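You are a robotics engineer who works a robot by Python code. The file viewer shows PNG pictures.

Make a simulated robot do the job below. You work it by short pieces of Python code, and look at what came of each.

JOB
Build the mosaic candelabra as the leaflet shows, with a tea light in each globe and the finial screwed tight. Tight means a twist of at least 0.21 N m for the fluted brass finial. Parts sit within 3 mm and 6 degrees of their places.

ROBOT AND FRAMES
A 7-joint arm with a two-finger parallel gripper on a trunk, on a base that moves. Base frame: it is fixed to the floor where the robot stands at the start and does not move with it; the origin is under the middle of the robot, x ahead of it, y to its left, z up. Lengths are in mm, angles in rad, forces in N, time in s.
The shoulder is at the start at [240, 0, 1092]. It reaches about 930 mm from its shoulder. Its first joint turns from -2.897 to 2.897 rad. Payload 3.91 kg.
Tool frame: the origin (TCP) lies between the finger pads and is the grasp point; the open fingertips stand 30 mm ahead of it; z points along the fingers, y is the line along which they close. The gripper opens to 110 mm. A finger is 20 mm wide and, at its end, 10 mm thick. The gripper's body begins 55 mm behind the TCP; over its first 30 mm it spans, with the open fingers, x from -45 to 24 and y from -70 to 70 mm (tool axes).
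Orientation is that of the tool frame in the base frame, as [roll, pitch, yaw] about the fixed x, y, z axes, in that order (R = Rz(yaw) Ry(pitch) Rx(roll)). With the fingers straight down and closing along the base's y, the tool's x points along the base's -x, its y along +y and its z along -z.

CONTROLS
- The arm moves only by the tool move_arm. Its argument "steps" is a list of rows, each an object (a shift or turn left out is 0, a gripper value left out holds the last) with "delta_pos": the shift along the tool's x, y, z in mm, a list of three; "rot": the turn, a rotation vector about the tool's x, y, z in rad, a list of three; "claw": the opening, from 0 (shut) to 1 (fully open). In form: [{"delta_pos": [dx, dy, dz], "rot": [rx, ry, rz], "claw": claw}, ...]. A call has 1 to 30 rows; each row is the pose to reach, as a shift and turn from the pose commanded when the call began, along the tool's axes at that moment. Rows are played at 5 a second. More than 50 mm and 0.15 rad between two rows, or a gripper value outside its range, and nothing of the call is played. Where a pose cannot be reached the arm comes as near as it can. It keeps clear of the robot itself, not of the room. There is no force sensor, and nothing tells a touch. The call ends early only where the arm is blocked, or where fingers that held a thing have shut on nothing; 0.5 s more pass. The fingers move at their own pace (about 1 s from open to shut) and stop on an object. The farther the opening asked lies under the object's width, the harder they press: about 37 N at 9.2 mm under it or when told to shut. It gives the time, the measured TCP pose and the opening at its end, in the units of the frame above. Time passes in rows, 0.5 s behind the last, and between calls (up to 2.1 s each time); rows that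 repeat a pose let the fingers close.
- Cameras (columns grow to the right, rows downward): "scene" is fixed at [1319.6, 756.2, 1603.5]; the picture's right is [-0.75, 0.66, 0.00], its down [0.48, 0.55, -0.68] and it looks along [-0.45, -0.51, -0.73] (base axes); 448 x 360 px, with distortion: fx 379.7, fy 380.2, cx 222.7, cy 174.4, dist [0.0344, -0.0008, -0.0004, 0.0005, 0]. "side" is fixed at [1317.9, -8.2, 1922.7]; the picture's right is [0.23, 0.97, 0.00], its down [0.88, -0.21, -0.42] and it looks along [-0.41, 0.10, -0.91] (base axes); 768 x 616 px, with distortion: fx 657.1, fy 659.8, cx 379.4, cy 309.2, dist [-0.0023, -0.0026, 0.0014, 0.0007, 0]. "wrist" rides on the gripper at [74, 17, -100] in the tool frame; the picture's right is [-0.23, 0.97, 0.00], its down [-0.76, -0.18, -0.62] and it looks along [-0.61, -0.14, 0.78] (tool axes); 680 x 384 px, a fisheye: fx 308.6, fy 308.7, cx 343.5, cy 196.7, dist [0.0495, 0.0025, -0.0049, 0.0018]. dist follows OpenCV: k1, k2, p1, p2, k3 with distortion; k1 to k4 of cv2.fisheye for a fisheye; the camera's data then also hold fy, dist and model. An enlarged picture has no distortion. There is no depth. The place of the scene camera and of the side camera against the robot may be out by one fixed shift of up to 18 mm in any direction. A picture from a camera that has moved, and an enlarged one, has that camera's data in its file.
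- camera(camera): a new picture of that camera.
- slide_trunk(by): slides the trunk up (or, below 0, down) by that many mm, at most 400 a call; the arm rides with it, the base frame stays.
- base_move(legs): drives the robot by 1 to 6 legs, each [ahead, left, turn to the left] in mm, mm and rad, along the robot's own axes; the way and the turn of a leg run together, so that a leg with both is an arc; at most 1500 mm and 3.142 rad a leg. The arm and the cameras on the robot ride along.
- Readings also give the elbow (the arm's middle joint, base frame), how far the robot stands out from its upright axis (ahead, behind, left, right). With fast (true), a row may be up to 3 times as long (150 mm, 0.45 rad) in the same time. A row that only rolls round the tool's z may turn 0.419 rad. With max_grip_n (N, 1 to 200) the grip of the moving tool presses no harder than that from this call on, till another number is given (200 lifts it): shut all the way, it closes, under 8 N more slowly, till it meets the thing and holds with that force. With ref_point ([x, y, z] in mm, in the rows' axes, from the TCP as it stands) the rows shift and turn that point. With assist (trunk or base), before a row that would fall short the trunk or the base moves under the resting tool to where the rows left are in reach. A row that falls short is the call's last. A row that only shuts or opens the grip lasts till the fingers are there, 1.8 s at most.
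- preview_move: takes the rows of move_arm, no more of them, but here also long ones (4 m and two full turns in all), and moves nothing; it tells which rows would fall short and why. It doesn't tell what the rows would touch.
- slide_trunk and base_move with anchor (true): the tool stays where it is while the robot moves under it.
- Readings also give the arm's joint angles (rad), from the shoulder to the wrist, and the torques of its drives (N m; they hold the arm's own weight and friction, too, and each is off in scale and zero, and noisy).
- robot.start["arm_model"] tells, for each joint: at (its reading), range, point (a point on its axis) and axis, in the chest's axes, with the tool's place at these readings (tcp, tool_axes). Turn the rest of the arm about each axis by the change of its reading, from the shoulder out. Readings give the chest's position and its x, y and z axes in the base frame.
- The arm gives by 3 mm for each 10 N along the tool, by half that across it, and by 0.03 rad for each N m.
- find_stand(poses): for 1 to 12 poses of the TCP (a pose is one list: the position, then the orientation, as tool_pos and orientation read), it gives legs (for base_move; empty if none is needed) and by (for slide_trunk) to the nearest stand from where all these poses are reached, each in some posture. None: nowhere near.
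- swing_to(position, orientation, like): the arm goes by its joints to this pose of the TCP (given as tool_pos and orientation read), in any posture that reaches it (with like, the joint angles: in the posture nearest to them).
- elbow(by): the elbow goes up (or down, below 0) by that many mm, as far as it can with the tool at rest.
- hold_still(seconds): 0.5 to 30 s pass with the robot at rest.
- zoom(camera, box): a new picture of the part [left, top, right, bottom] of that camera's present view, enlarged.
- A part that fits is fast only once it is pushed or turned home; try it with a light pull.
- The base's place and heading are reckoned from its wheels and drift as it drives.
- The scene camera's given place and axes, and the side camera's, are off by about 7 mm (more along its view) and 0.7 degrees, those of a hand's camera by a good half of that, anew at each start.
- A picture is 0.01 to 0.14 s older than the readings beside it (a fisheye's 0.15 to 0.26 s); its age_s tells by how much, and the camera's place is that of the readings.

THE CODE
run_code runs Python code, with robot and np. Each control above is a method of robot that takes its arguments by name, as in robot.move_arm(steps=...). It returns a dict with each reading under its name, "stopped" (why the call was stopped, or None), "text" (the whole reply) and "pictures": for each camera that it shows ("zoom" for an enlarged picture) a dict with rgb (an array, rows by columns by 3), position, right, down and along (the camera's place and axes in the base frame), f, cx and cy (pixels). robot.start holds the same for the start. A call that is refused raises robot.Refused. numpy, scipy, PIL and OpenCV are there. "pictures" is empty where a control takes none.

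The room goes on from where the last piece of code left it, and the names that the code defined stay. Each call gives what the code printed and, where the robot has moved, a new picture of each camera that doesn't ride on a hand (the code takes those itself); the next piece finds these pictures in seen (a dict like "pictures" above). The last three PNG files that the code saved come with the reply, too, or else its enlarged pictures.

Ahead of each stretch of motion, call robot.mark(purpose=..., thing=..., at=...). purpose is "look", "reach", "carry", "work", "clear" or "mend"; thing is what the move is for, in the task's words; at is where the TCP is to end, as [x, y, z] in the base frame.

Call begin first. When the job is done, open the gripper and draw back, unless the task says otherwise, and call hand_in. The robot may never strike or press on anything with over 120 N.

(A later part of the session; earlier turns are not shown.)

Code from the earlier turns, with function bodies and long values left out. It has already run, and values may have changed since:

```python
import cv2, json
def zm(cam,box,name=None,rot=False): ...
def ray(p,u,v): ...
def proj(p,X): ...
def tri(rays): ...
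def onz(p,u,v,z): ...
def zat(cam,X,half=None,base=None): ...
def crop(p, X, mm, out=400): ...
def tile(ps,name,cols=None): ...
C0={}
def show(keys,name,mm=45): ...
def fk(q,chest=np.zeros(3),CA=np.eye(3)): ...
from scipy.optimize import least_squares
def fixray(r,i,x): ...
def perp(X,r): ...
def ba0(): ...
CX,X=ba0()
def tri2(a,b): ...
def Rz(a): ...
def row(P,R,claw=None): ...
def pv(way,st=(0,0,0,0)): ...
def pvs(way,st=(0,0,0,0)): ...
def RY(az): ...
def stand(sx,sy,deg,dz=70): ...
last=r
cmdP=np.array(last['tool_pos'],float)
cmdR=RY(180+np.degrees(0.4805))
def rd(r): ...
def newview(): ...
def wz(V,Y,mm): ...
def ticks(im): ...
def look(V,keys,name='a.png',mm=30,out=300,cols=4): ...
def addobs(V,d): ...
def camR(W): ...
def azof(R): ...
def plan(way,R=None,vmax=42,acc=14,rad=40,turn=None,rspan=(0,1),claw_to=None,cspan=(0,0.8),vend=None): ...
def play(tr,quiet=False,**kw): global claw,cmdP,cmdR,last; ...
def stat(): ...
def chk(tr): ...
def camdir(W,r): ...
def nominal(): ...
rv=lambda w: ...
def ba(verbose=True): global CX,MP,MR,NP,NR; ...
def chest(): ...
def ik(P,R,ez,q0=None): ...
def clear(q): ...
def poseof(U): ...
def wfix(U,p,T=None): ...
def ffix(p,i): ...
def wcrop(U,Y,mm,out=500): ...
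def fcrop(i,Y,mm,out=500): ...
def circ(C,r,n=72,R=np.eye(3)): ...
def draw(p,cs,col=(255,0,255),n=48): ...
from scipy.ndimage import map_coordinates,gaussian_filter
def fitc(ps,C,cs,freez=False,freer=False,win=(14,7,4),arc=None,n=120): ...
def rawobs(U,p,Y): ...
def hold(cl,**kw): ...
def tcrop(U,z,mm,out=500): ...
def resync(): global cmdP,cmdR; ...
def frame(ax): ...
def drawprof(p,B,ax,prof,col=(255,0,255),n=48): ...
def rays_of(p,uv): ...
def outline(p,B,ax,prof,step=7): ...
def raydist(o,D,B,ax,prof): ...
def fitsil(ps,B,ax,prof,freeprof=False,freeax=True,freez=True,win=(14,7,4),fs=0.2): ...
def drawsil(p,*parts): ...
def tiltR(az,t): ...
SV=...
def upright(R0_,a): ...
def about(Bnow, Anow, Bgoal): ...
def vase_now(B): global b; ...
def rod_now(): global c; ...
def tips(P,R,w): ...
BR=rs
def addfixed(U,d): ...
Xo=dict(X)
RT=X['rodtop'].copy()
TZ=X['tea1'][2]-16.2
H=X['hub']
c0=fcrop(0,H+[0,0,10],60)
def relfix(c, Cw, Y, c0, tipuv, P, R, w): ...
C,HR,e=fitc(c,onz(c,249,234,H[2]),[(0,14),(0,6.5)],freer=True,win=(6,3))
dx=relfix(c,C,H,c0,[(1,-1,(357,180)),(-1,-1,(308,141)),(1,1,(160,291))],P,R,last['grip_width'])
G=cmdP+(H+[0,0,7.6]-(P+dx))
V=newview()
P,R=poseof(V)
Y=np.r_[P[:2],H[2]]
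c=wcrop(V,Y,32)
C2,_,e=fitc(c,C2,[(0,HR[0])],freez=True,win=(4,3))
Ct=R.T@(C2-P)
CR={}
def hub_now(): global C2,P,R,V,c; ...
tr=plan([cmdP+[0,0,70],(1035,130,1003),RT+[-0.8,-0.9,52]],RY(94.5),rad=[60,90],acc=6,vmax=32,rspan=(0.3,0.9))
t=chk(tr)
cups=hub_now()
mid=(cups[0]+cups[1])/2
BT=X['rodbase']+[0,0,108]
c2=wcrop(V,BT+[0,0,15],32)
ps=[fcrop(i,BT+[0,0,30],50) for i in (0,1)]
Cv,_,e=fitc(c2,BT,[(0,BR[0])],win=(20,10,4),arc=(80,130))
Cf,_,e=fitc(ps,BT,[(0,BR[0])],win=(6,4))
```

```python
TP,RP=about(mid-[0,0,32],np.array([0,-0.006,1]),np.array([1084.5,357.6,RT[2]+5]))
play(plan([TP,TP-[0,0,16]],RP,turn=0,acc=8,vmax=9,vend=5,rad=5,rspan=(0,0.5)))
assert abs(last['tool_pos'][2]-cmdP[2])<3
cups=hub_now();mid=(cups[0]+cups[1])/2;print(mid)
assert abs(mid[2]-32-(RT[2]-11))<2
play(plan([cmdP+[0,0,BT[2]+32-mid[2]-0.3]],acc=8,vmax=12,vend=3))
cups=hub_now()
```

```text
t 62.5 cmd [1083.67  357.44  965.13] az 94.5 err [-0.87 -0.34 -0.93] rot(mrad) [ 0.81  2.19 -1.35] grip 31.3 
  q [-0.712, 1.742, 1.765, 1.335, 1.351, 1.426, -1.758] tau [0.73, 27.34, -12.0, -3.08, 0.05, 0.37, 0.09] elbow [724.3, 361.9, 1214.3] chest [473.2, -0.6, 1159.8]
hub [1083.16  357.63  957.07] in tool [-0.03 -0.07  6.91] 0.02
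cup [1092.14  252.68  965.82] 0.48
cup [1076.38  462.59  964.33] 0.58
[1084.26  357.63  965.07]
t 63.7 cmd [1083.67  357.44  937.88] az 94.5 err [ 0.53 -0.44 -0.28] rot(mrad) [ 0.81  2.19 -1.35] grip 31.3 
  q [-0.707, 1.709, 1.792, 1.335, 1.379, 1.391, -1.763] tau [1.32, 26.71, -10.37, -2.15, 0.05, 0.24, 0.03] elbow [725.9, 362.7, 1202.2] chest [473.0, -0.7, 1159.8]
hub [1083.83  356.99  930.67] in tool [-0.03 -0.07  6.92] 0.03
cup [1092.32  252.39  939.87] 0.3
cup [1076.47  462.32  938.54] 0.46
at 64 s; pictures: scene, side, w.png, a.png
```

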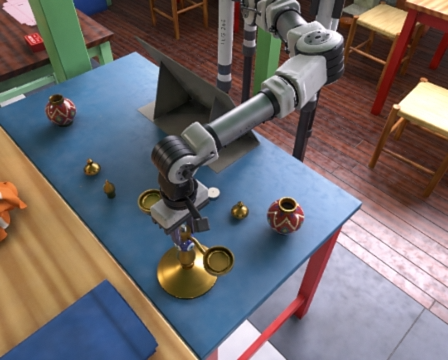

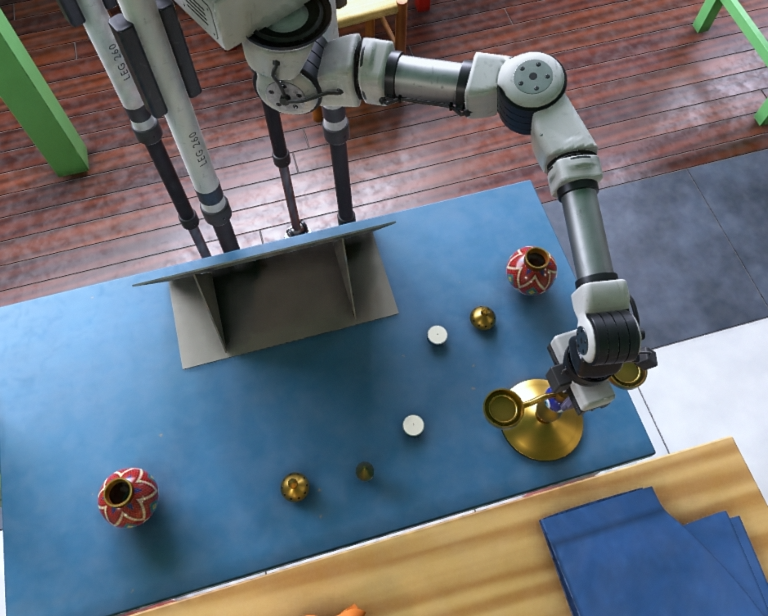

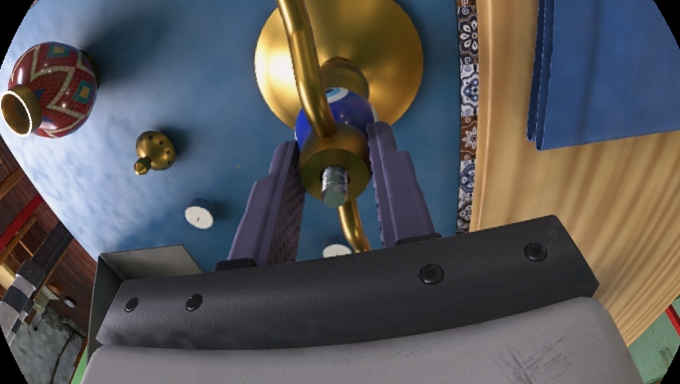

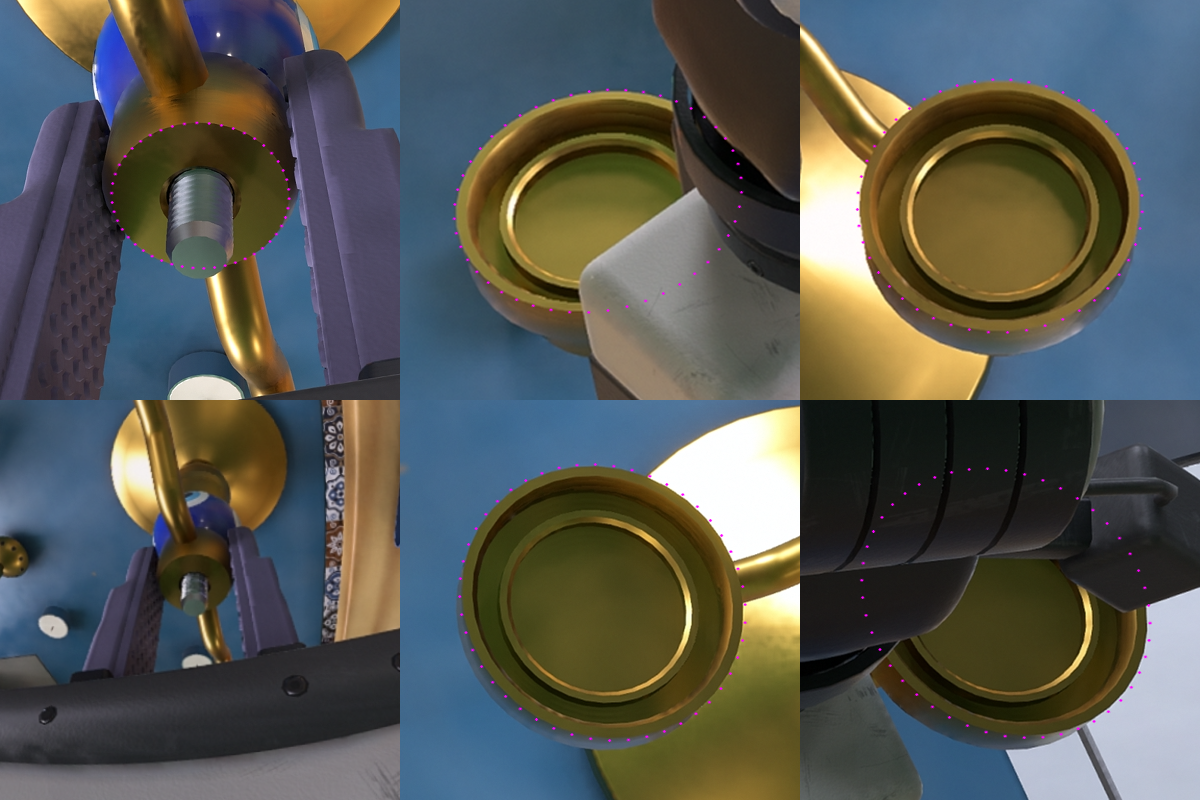

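```python
def topview(p,C,mm,out=400):
    g=np.linspace(-mm,mm,out);xx,yy=np.meshgrid(g,-g);Q=np.stack([xx,yy,0*xx],-1).reshape(-1,3)+C
    uv=proj(p,Q).reshape(out,out,2).astype(np.float32);return cv2.remap(p['rgb'],uv[...,0],uv[...,1],cv2.INTER_CUBIC)
def harm(p,C,r0,r1,k,arc=None):
    a=np.radians(np.arange(360));rr=np.linspace(r0,r1,60)
    Q=C+np.stack([np.cos(a)[:,None]*rr,np.sin(a)[:,None]*rr,0*a[:,None]*rr],-1).reshape(-1,3);uv=proj(p,Q).reshape(360,60,2).astype(np.float32)
    I=cv2.remap(gaussian_filter(p['rgb'].astype(np.float32),(1,1,0)),uv[...,0],uv[...,1],cv2.INTER_LINEAR);G=np.linalg.norm(np.gradient(gaussian_filter(I,(1,1,0)),axis=1),axis=2)
    r=rr[G.argmax(1)];r=r-gaussian_filter(r,12,mode='wrap');w=np.ones(360) if arc is None else np.abs((np.arange(360)-arc[0]+180)%360-180)<=arc[1]
    z=(np.clip(r,-.5,.5)*w*np.exp(1j*k*a)).sum()/w.sum();return np.degrees(np.angle(z))/k%(360/k),abs(z)*2
F=X['fin'];FB=np.r_[F[:2],TZ];print(F,TZ)
ps=[fcrop(i,FB+[0,0,33],40) for i in (0,1)]
print(harm(ps[1],FB+[0,0,37],13.5,17.5,12,(173,75)),harm(ps[1],FB+[0,0,26],14,17.5,12,(-7,75)))
FP=[(0,12),(18,12),(18.5,14),(25,16),(37,15.5),(48,6.5),(66,2)]
B_,A_,FP2,e=fitsil([ps[0]],FB,[0,0,1],FP,freeprof=True,freeax=False,freez=False,win=(8,5,3));print(B_-FB,FP2.round(1).tolist(),e)
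tile([drawsil(ps[0],(B_,A_,FP2)),topview(ps[1],FB+[0,0,37],25,500),cv2.resize(drawprof(SV['fin'],np.r_[Xo['fin'][:2],759.4],[0,0,1],FP2)[::-1,::-1],(500,500))],'a.png')
```

```text
[1107.65   26.55  824.66] 758.8478014415583
(np.float64(27.347617241188104), np.float64(0.30831906487748334)) (np.float64(27.971642122081064), np.float64(0.21809020136572607))
[0.18 0.21 0.  ] [[0.0, 11.9], [18.0, 11.9], [18.7, 13.4], [23.8, 15.6], [36.1, 15.5], [51.2, 6.2], [66.0, 2.1]] 0.04
at 64 s; pictures: a.png
```

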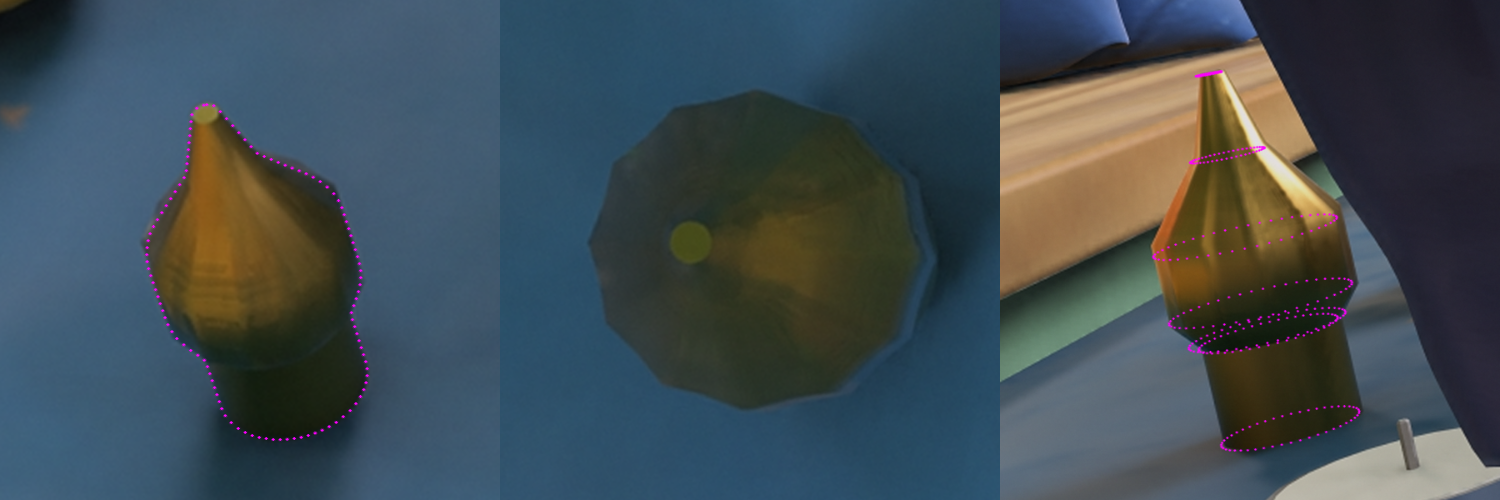

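```python
FP=np.array([(0,12),(18,12),(18.3,13.5),(24,15.7),(37,15.7),(51,6.3),(66,2.05)])
robot.mark(purpose='clear',thing='two-cup arm',at=(cmdP+[0,0,60]).tolist())
hold(0.46)
robot.mark(purpose='reach',thing='fluted brass finial',at=(FB+[0,0,40]).tolist())
tr=plan([cmdP+[0,0,68],(1100,140,1006),FB+[0,0,160],FB+[0,0,100]],RY(102.6),rad=[40,70,50],rspan=(0.15,0.85))
t=chk(tr);assert t.startswith('every'),t
play(tr)
V=newview();P,R=poseof(V);print(P-cmdP)
c=wcrop(V,FB+[0,0,40],35);c0=fcrop(0,F,60)
tile([drawsil(c,(FB,[0,0,1],FP)),draw(c0,[(F,2)]+tips(P,R,last['grip_width']))],'a.png')
def stack_now(name='b.png'):
    global cups
    ims=[];out=[]
    for Y in cups:
        ps=[fcrop(i,Y,45,400) for i in (0,1)]
        Cc,_,e=fitc(ps,Y,[(0,31.5),(0,29.1)],freez=True,win=(6,4,3));print('cup',Cc,e);out.append(Cc);ims+=[draw(p,[(Cc,31.5)]) for p in ps]
    cups=out;m=(out[0]+out[1])/2;print('mid',m,'az',np.degrees(np.arctan2(*(out[1]-out[0])[1::-1])))
    ims+=[draw(fcrop(i,m,45,400),[(m-[0,0,8],14.1)]) for i in (0,1)]
    tile([ims[i] for i in (0,4,2,1,5,3)],name,3)
stack_now()
ps=[fcrop(i,RT,20,300) for i in (0,1)];RT2,_,e=fitc(ps,RT,[(0,3.97)],freez=True,win=(6,3));print('rod',RT2,e,'hub',fitc(ps,RT-[0,0,14.5],[(0,14.1)],freez=True,win=(8,4,3)))
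```

```text
t 64.6 cmd [1083.67  357.44  937.88] az 94.5 err [ 0.03 -0.94  0.12] rot(mrad) [ 2.81  2.35 -1.35] grip 50.5 
  q [-0.71, 1.709, 1.792, 1.339, 1.379, 1.389, -1.763] tau [1.37, 25.85, -10.47, -2.64, 0.08, 0.53, 0.28] elbow [724.8, 367.6, 1200.4] chest [472.9, -0.8, 1159.8]
t 67.7 cmd [1107.65   26.55  858.85] az 102.6 err [ 1.55  0.15 -0.45] rot(mrad) [ 2.8   1.23 -3.71] grip 50.5 
  q [-0.234, 1.662, 1.913, 1.581, 1.48, 1.234, -2.625] tau [0.37, 23.91, -10.69, -2.32, 0.16, 0.32, 0.21] elbow [855.5, 252.2, 1180.4] chest [472.9, 0.2, 1161.5]
[ 1.61  0.65 -0.33]
cup [1091.88  252.09  939.1 ] 0.26
cup [1076.13  461.97  938.99] 0.29
mid [1084.    357.03  939.05] az 94.29222522311171
rod [1084.37  357.34  945.63] 0.79 hub (array([1083.96,  357.05,  931.06]), array([14.1]), 0.74)
at 68 s; pictures: scene, side, w.png, a.png, b.png
```

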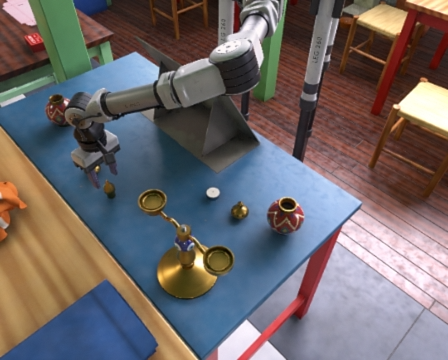

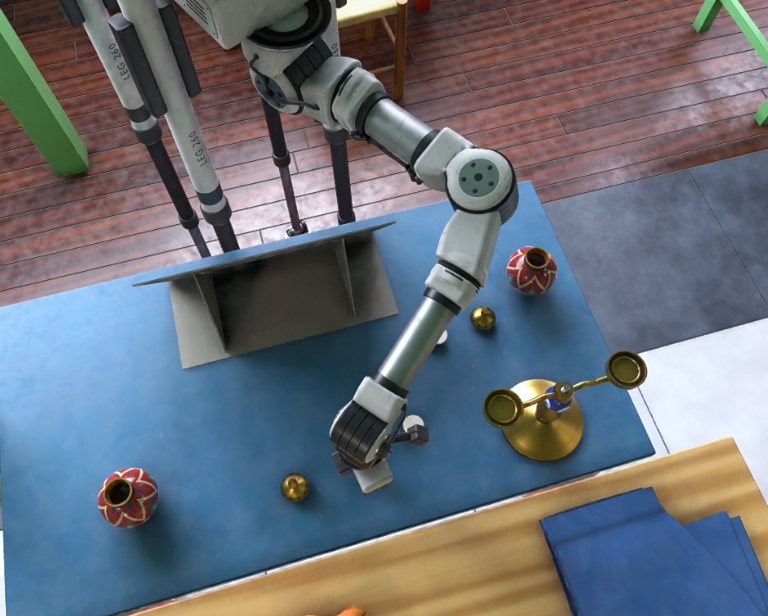

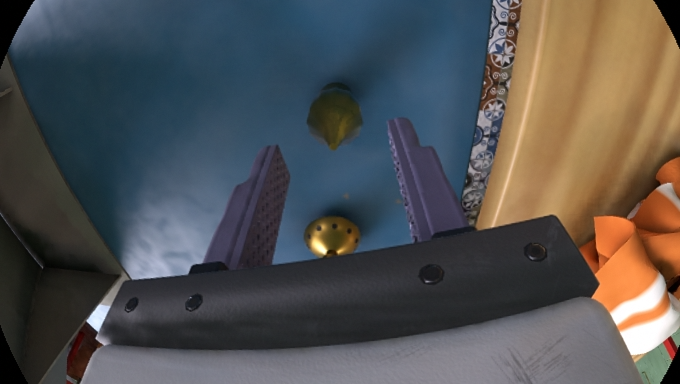

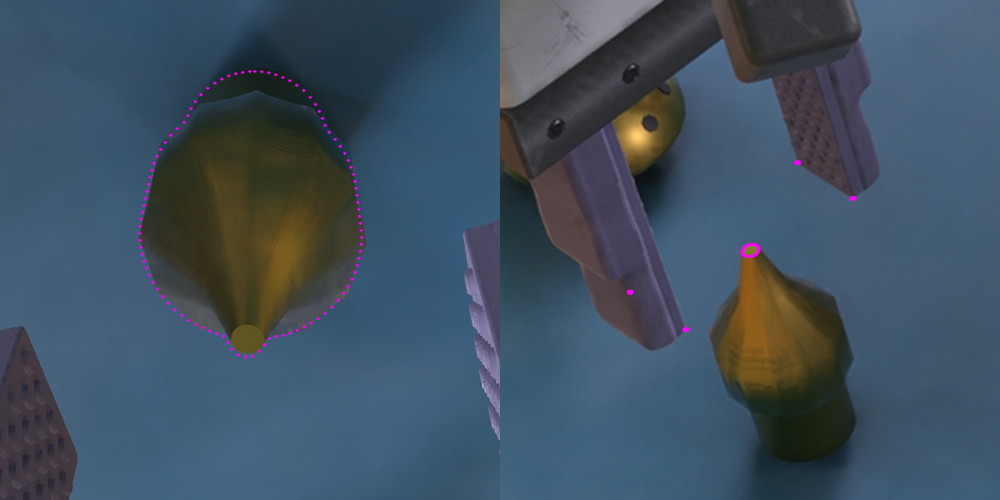

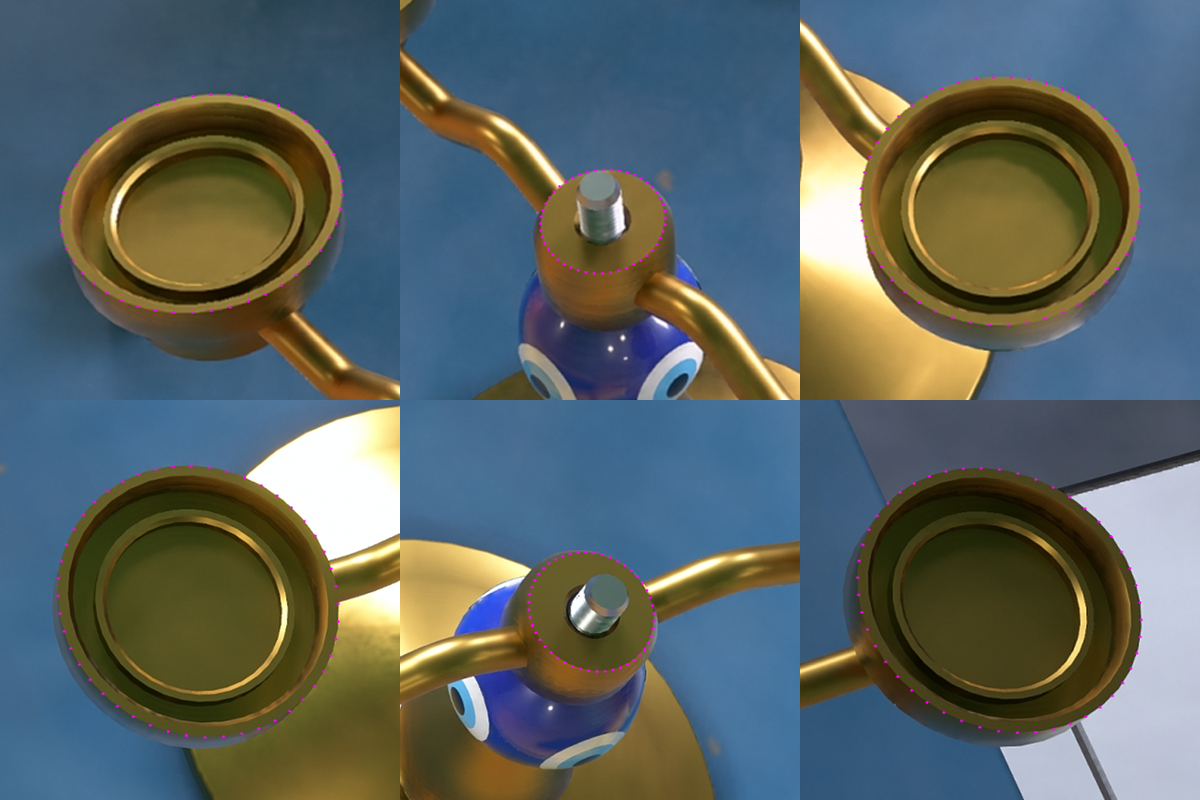

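```python
RT=RT2.copy();HT=931.06
BASE0=[fcrop(i,np.r_[RT[:2],770],90,700) for i in (0,1)]
C,_,e=fitc(c,onz(c,247.5,339,F[2]),[(0,2.05)],win=(4,3));print(C-F,e)
dx=relfix(c,C,F,c0,[(1,-1,(355,197)),(-1,-1,(298,160)),(1,1,(182,333))],P,R,last['grip_width'])
G=cmdP+(FB+[0,0,40]-(P+dx))
play(plan([G+[0,0,40],G],acc=12,vend=8,rad=15),quiet=True)
play([(cmdP,cmdR,0.0)]*3)
def fin_now(Ft):
    global V,P,R,c
    V=newview();P,R=poseof(V);Y=P+R@Ft;c=wcrop(V,Y+[0,0,35],40)
    B,A,_,e=fitsil([c],Y,[0,0,1],FP,freeax=False,win=(10,6,4));print('finial',B,'in tool',R.T@(B-P),e);return B
B=fin_now([0,0,40]);Ft=R.T@(B-P);im0=drawsil(c,(B,[0,0,1],FP));print('tip in tool',R.T@(fitc(c,B+[0,0,66],[(0,2.05)],win=(6,3))[0]-P))
assert 26<last['grip_width']<31.2
robot.mark(purpose='carry',thing='fluted brass finial',at=(RT+[0,0,38]).tolist())
tr=plan([cmdP+[0,0,130],(1098,170,1012),RT+[-0.7,0,62]],RY(160),rad=[70,70],acc=8,vmax=36,rspan=(0.3,0.97))
t=chk(tr);assert t.startswith('every'),t
play(tr)
B=fin_now(Ft);ps=[fcrop(i,RT+[0,0,30],50) for i in (0,1)];c2=wcrop(V,RT,25)
tile([im0,drawsil(c,(B,[0,0,1],FP)),draw(c2,[(RT,4),(np.array([1083.96,357.05,HT]),14.1)])],'a.png');tile([drawsil(p,(B,[0,0,1],FP)) for p in ps],'b.png')
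```

```text
[0.18 0.34 0.  ] 0.24
pose shift [-0.09 -0.3  -0.23] cost 6.3
t 70.5 cmd [1106.13   26.2   799.4 ] az 102.6 err [2.07 0.1  0.1 ] rot(mrad) [ 3.27 -0.91 -3.71] grip 30.8 
  q [-0.204, 1.574, 1.984, 1.529, 1.55, 1.161, -2.628] tau [1.73, 23.74, -10.63, -1.71, 0.12, 0.31, 0.15] elbow [860.9, 247.6, 1146.5] chest [472.9, 0.2, 1161.5]
finial [1107.36   27.85  760.22] in tool [ 0.79 -0.04 38.81] 0.101
tip in tool [  1.17   0.02 -27.19]
t 74.6 cmd [1083.67  357.34 1007.63] az 160.0 err [-0.47 -0.84  0.57] rot(mrad) [4.14 3.82 2.47] grip 30.8 
  q [-0.696, 1.864, 1.817, 1.325, 1.225, 1.419, -2.878] tau [0.98, 26.63, -10.33, -3.85, -0.06, 0.4, 0.22] elbow [722.2, 352.7, 1258.9] chest [473.0, 0.2, 1161.2]
finial [1082.74  357.82  968.72] in tool [ 0.92 -0.   38.55] 0.109
at 75 s; pictures: scene, side, w.png, a.png, b.png
```

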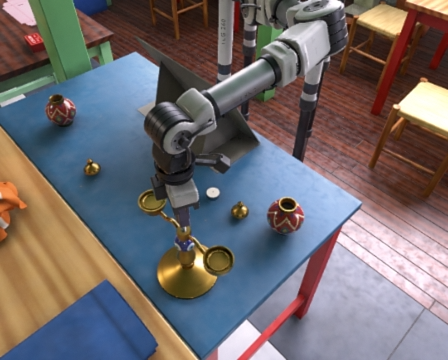

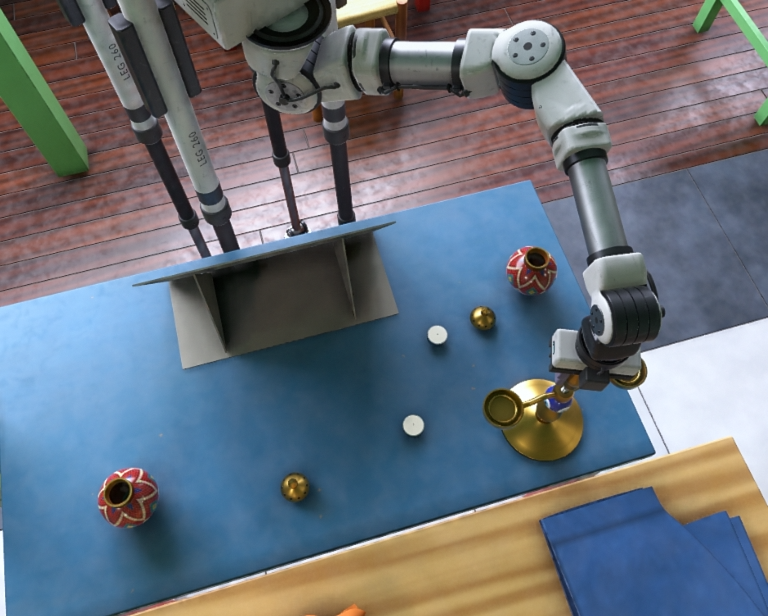

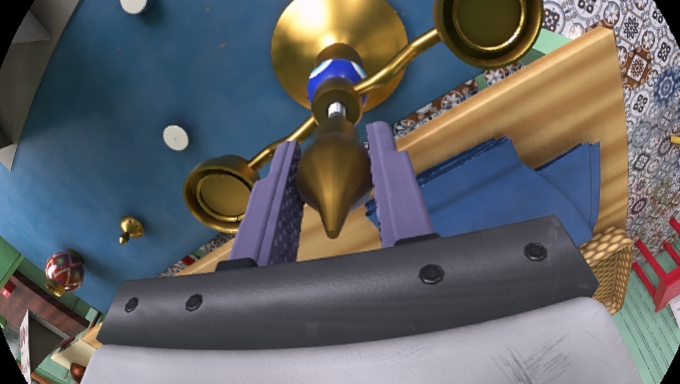

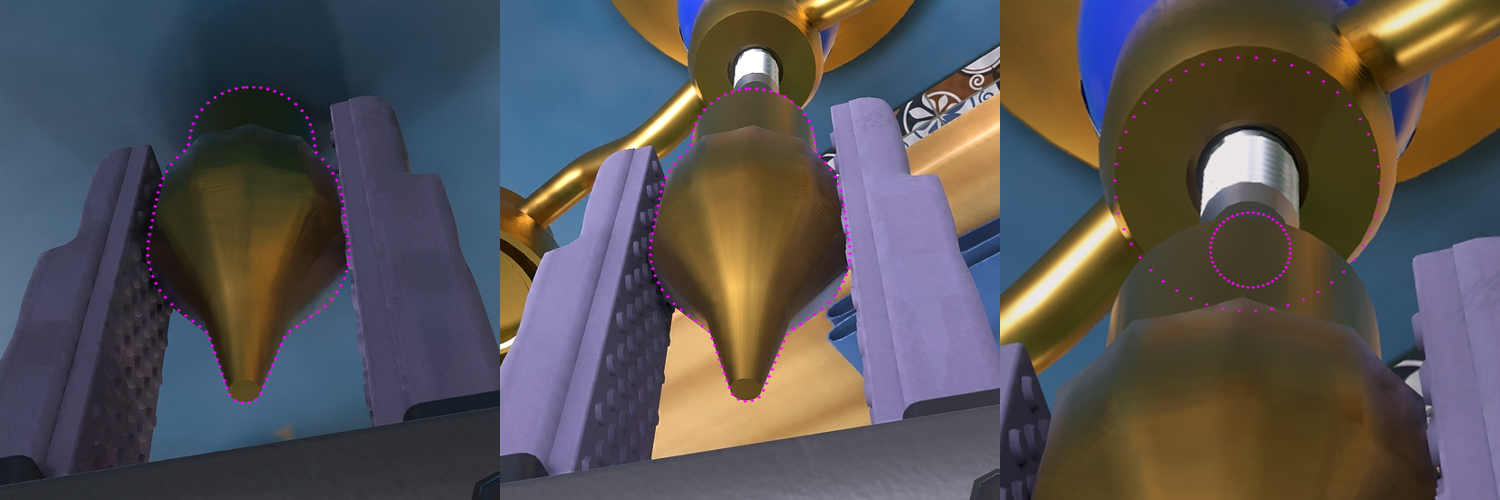

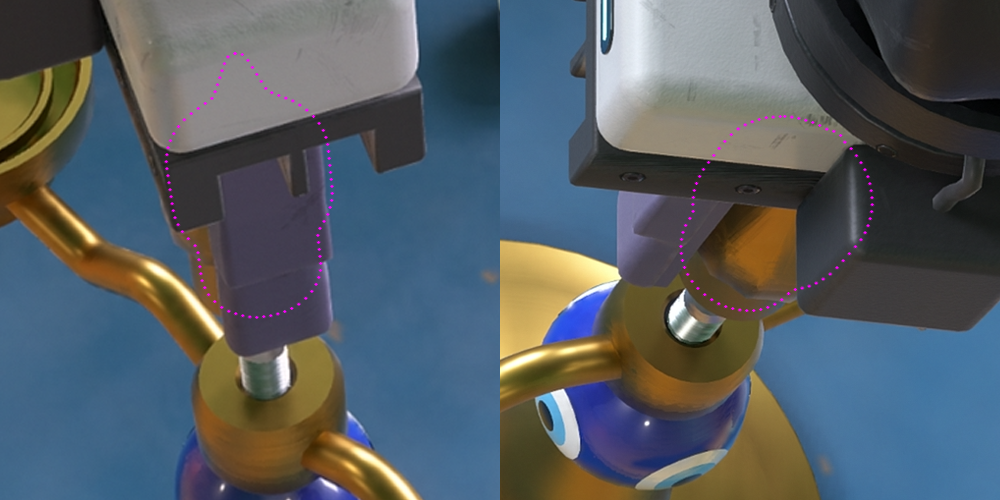

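```python
HC=np.array([1083.96,357.05,HT])
Ch,_,e=fitc(c2,HC,[(0,HR[0])],win=(16,8,4),arc=(145,110));Ch2,_,e=fitc(c2,Ch,[(0,HR[0])],freez=True,win=(4,3),arc=(145,110));print(Ch,Ch2,e)
Ft=np.array([0.5,0,39.4]);Bn=P+R@Ft;rodw=Ch+(RT-HC);print(Bn,rodw)
TP,RP=about(Bn,np.array([0.002,-0.0035,1]),rodw+[0,0,4]);print(TP)
robot.mark(purpose='work',thing='fluted brass finial',at=(TP-[0,0,18.5]).tolist())
play(plan([TP,TP-[0,0,9]],RP,turn=0,acc=8,vmax=9,vend=2,rad=5,rspan=(0,0.5)))
def fin_gap(name='a.png'):
    global V,P,R
    V=newview();P,R=poseof(V);Y=P+R@Ft;c=wcrop(V,Y+[0,0,25],45);ps=[fcrop(i,RT+[0,0,5],35) for i in (0,1)]
    print('bottom z',Y[2],'gap',Y[2]-HT)
    tile([drawsil(c,(Y,[0,0,1],FP))]+[draw(p,[(np.r_[RT[:2],Y[2]],12),(HC,14.1)]) for p in ps],name);return ps
ps=fin_gap()
```

```text
[1083.06  357.68  931.06] [1083.18  357.6   930.59] 0.24
[1083.13  357.69  967.86] [1083.47  357.98  945.63]
[1083.92  357.77  989.39]
t 76.1 cmd [1083.92  357.77  980.39] az 160.0 err [ 0.88 -0.67  0.31] rot(mrad) [-1.24 -0.53  2.47] grip 30.8 
  q [-0.698, 1.827, 1.841, 1.333, 1.248, 1.377, -2.882] tau [1.11, 26.06, -9.45, -3.08, 0.37, 0.23, 0.13] elbow [727.3, 353.4, 1241.7] chest [473.0, 0.3, 1161.2]
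bottom z 940.119489952762 gap 9.059489952762078
at 76 s; pictures: scene, side, w.png, a.png
```

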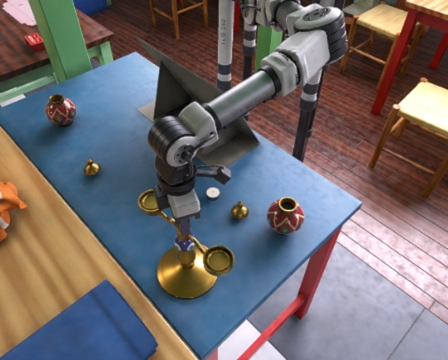

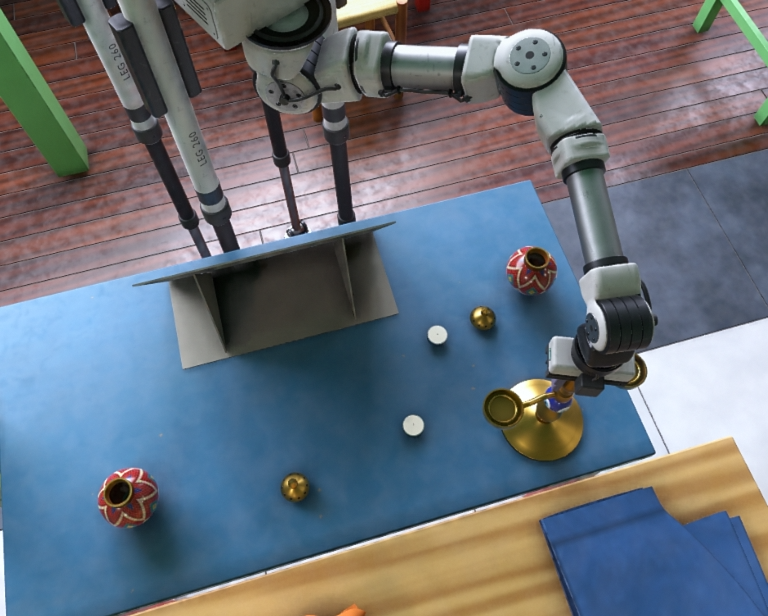

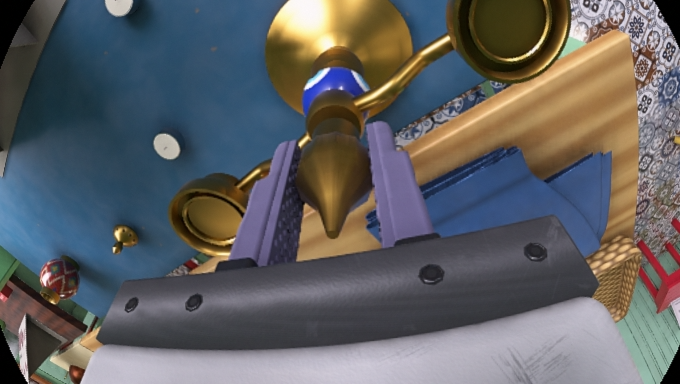

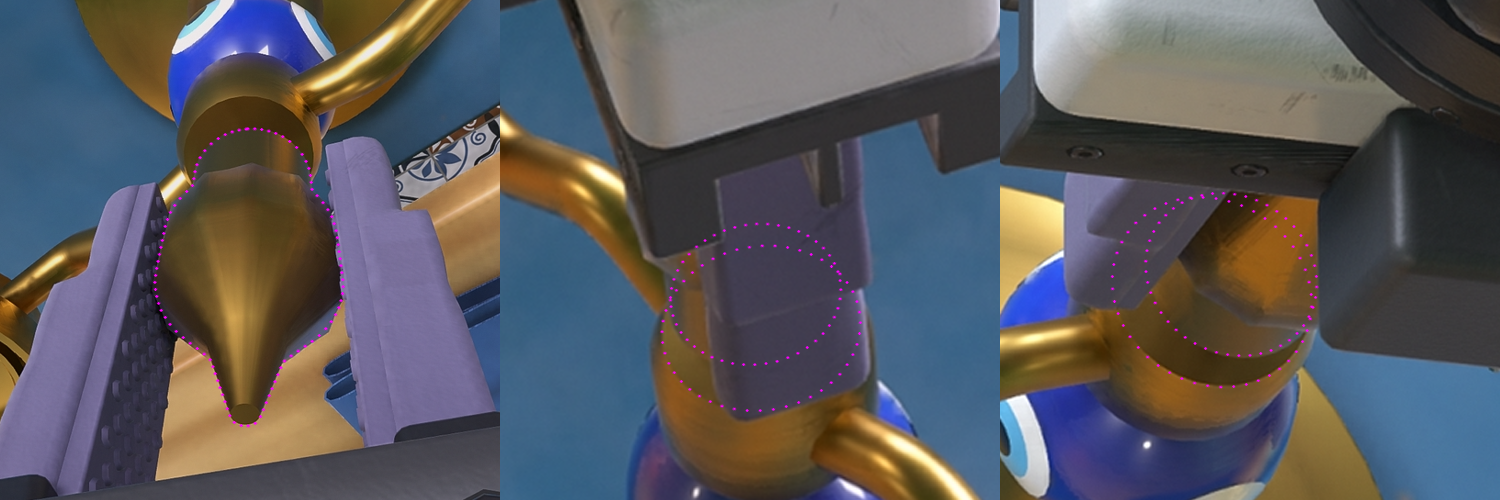

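```python
def edge_z(p,z0,r=12,half=45,span=4):
    # height of the finial's bottom rim on the side that faces camera p
    a0=np.arctan2(*(p['position']-RT)[1::-1]);a=a0+np.radians(np.linspace(-half,half,41));zs=np.arange(z0-span,z0+span,0.05)
    Q=np.stack([RT[0]+r*np.cos(a)[:,None]+0*zs,RT[1]+r*np.sin(a)[:,None]+0*zs,zs+0*a[:,None]],-1);uv=proj(p,Q.reshape(-1,3)).reshape(41,-1,2).astype(np.float32)
    I=cv2.remap(gaussian_filter(p['rgb'].astype(np.float32),(1,1,0)),uv[...,0],uv[...,1],cv2.INTER_LINEAR);G=np.linalg.norm(np.gradient(gaussian_filter(I,(0,2,0)),axis=1),axis=2).mean(0)
    return round(zs[G.argmax()]-HT,2)
print('gap before',edge_z(ps[1],940))
robot.mark(purpose='work',thing='fluted brass finial',at=(cmdP-[0,0,9.5]).tolist())
play([(cmdP-[0,0,d],cmdR,None) for d in (2,4)])
ps=fin_gap();print('gap',edge_z(ps[1],938))
```

```text
gap before 8.59
t 76.7 cmd [1083.92  357.77  976.39] az 160.0 err [ 0.18 -1.37  0.71] rot(mrad) [0.38 1.01 2.47] grip 30.8 
  q [-0.698, 1.826, 1.845, 1.337, 1.251, 1.372, -2.885] tau [0.83, 26.82, -10.41, -3.9, 0.29, 0.21, 0.37] elbow [728.7, 356.2, 1240.8] chest [472.9, 0.2, 1161.2]
bottom z 937.3411743298273 gap 6.281174329827309
gap 6.19
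at 77 s; pictures: scene, side, w.png, a.png
```

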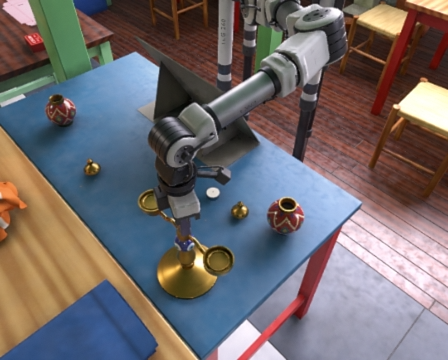

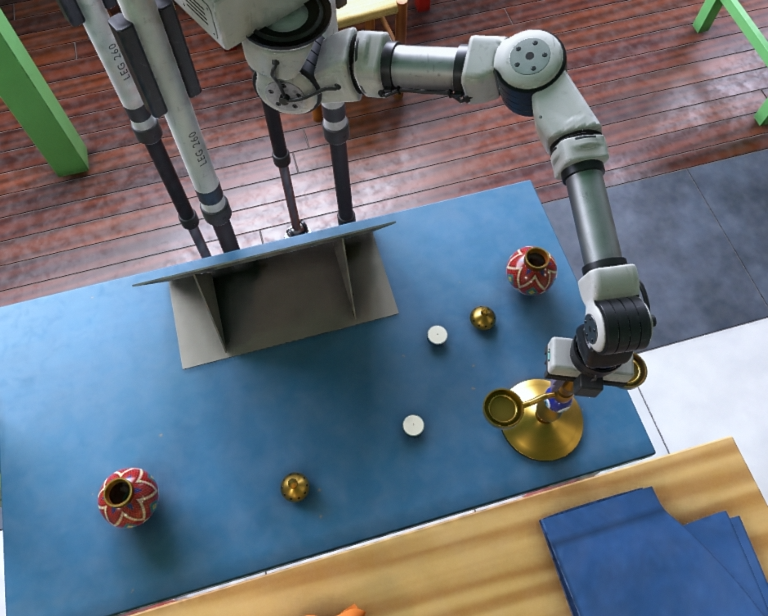

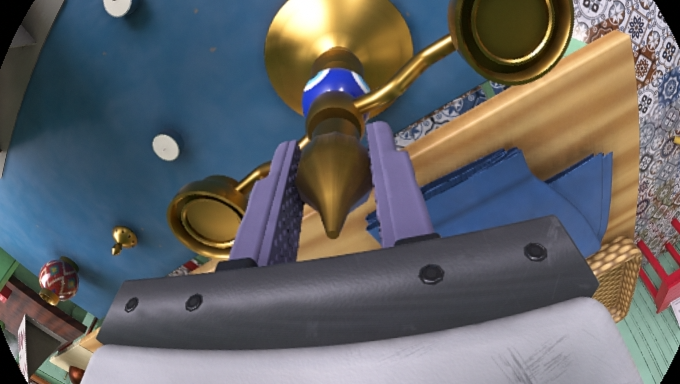

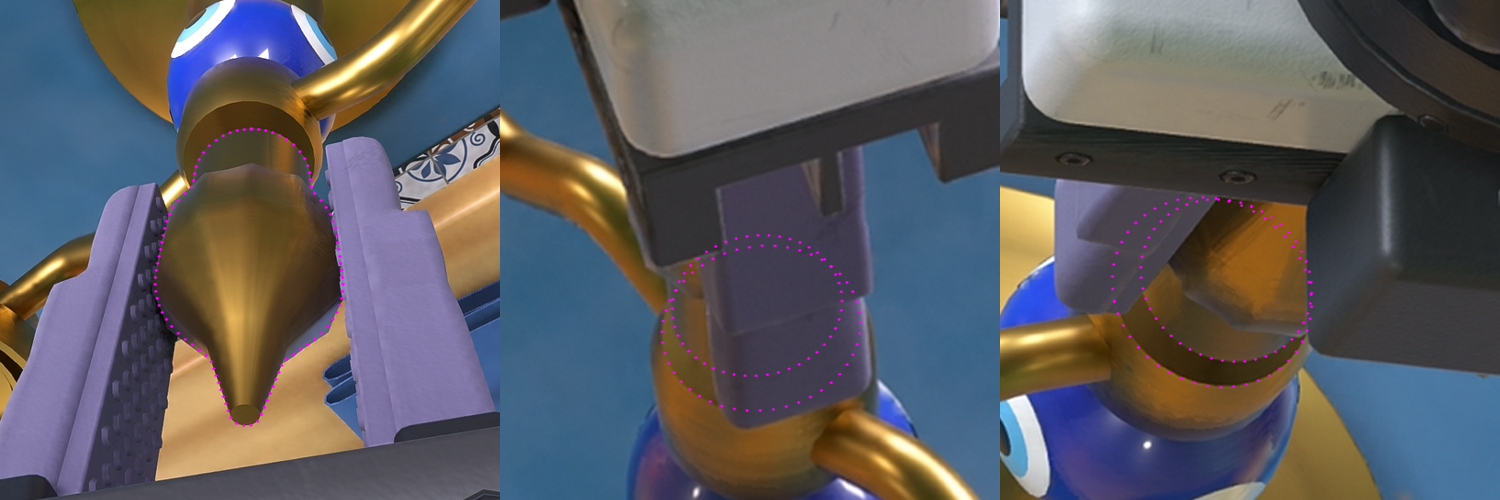

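```python
def roll(deg,dz=0,step=22,pre=0,ax=(0.0,0.0),claw_=None,dxy=(0,0)):
    n=int(np.ceil(abs(deg)/step));a=np.array([ax[0],ax[1],0.]);c=cmdP+cmdR@a;out=[]
    us=np.arange(1,n+1)/n
    if n>=4:
        w=np.r_[0.5,np.ones(n-1),0.5];us=np.cumsum(w)/w.sum()
    for u in us:
        R_=cmdR@Rz(np.radians(deg)*u);out.append((c-R_@a+[dxy[0]*u,dxy[1]*u,pre+dz*u],R_,claw_))
    return out
robot.mark(purpose='work',thing='fluted brass finial',at=(cmdP-[0,0,5]).tolist())
play(roll(130,dz=-1.0,pre=-1.5,ax=(0.4,0)))
ps=fin_gap();print('gap',edge_z(ps[0],936),edge_z(ps[1],936))
```

```text
t 78.7 cmd [1083.2   357.71  973.89] az 30.0 err [-0.3  -1.01  3.61] rot(mrad) [ 3.89  4.52 -2.6 ] grip 30.8 
  q [-0.717, 1.73, 1.719, 1.335, 1.382, 1.468, -0.637] tau [1.25, 24.31, -9.28, -2.57, 0.69, -0.34, 0.27] elbow [722.2, 362.3, 1213.6] chest [472.5, -0.1, 1161.3]
bottom z 938.085384696518 gap 7.025384696518017
gap 5.19 8.59
at 79 s; pictures: scene, side, w.png, a.png
```

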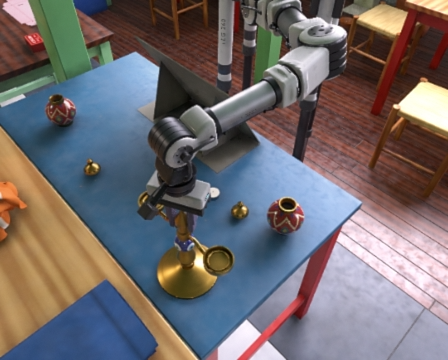

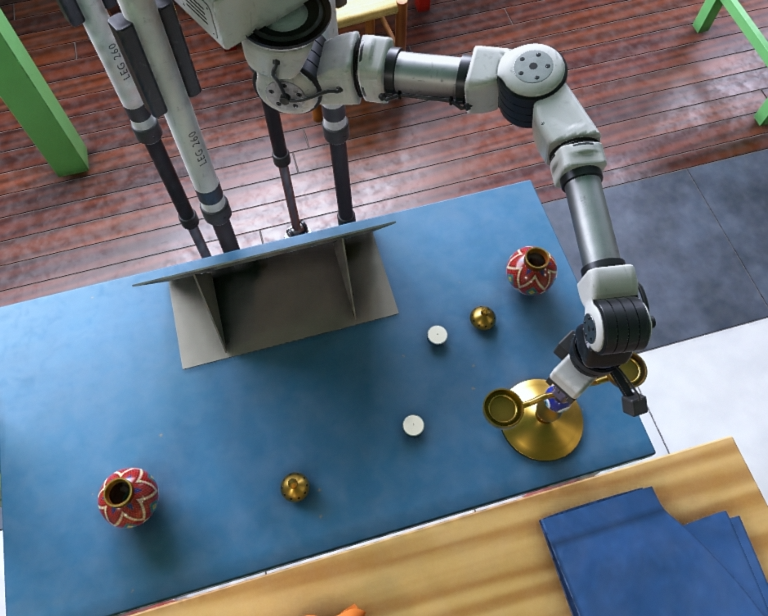

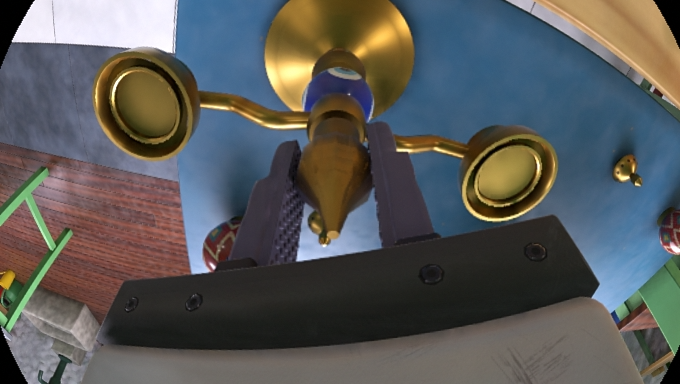

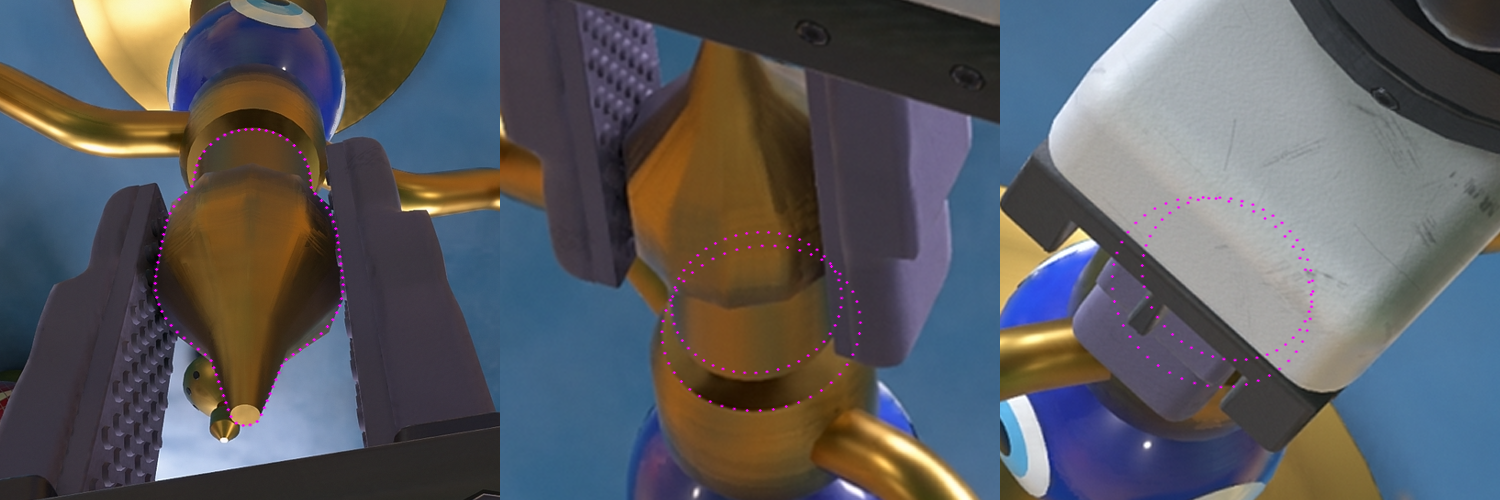

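```python
play(roll(200,dz=0,ax=(0.4,0)))
ps=fin_gap();print('gap',edge_z(ps[0],935.5),edge_z(ps[1],935.5))
```

```text
t 81.3 cmd [1083.94  357.98  973.89] az -170.0 err [ 0.86 -1.78  2.51] rot(mrad) [0.77 2.53 1.06] grip 30.8 
  q [-0.724, 1.648, 1.616, 1.335, 1.484, 1.545, 2.838] tau [1.17, 23.67, -9.09, -1.46, 0.13, 0.22, 0.24] elbow [723.5, 368.2, 1188.8] chest [472.8, 0.2, 1161.2]
bottom z 936.7935413178358 gap 5.733541317835829
gap 4.34 4.89
at 81 s; pictures: scene, side, w.png, a.png
```

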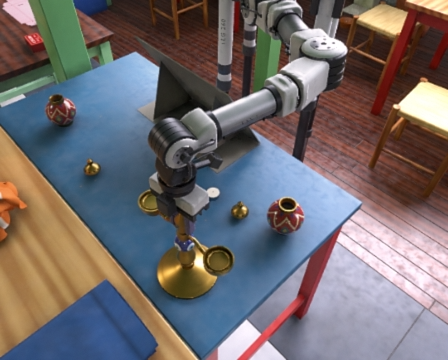

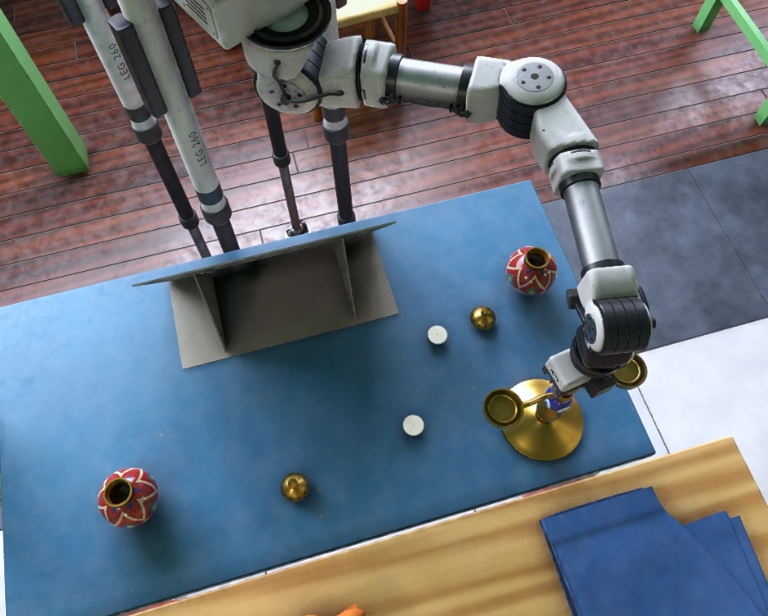

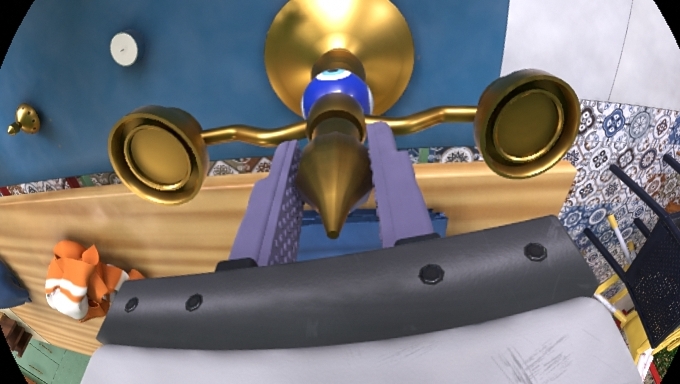

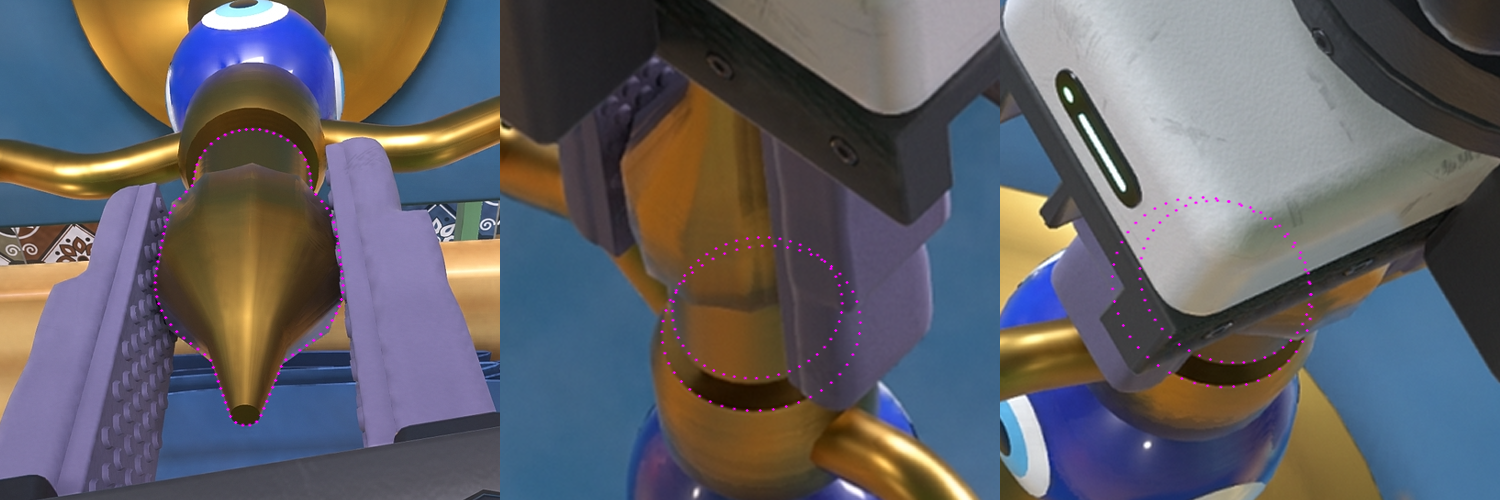

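```python
def rewind(deg=330,dz=0,dxy=(0,0)):
    hold(0.40,quiet=True)
    if last['grip_width']<38: hold(0.40,quiet=True)
    assert last['grip_width']>38
    play(roll(-deg,dz=dz,step=23.8,dxy=dxy))
robot.mark(purpose='work',thing='fluted brass finial',at=cmdP.tolist())
rewind(dxy=(-0.4,-0.1))
B=fin_now([0,0,38]);Tp=fitc(c,B+[0,0,66],[(0,2.05)],win=(6,3))[0]
def tool_by_cups():
    o=[]
    for Y in cups:
        u,v=proj(wfix(V,V['W']),Y)[0]
        p=wcrop(V,Y,48);C,_,e=fitc(p,Y,[(0,31.5),(0,29.1)],freez=True,win=(7,5,3));o.append((C-Y,e))
    return o
print('tip',R.T@(Tp-P),tool_by_cups())
ps=[fcrop(i,RT+[0,0,5],35) for i in (0,1)];print('gap',edge_z(ps[1],935.5))
tile([drawsil(c,(B,[0,0,1],FP))]+ps,'a.png')
```

```text
t 85.6 cmd [1083.54  357.88  973.89] az 160.0 err [-0.54 -0.68  0.51] rot(mrad) [6.02 4.28 1.47] grip 44.1 
  q [-0.702, 1.812, 1.833, 1.337, 1.274, 1.381, -2.89] tau [2.11, 25.85, -10.59, -2.6, 0.11, 0.34, 0.22] elbow [726.0, 355.2, 1238.1] chest [472.3, -0.3, 1159.9]
finial [1083.57  357.89  937.4 ] in tool [ 0.15 -0.74 36.91] 0.071
tip [  0.35  -0.6  -29.09] [(array([0.22, 0.46, 0.99]), 0.23), (array([-1.32,  0.35,  1.57]), 0.28)]
gap 4.74
at 86 s; pictures: scene, side, w.png, a.png
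```

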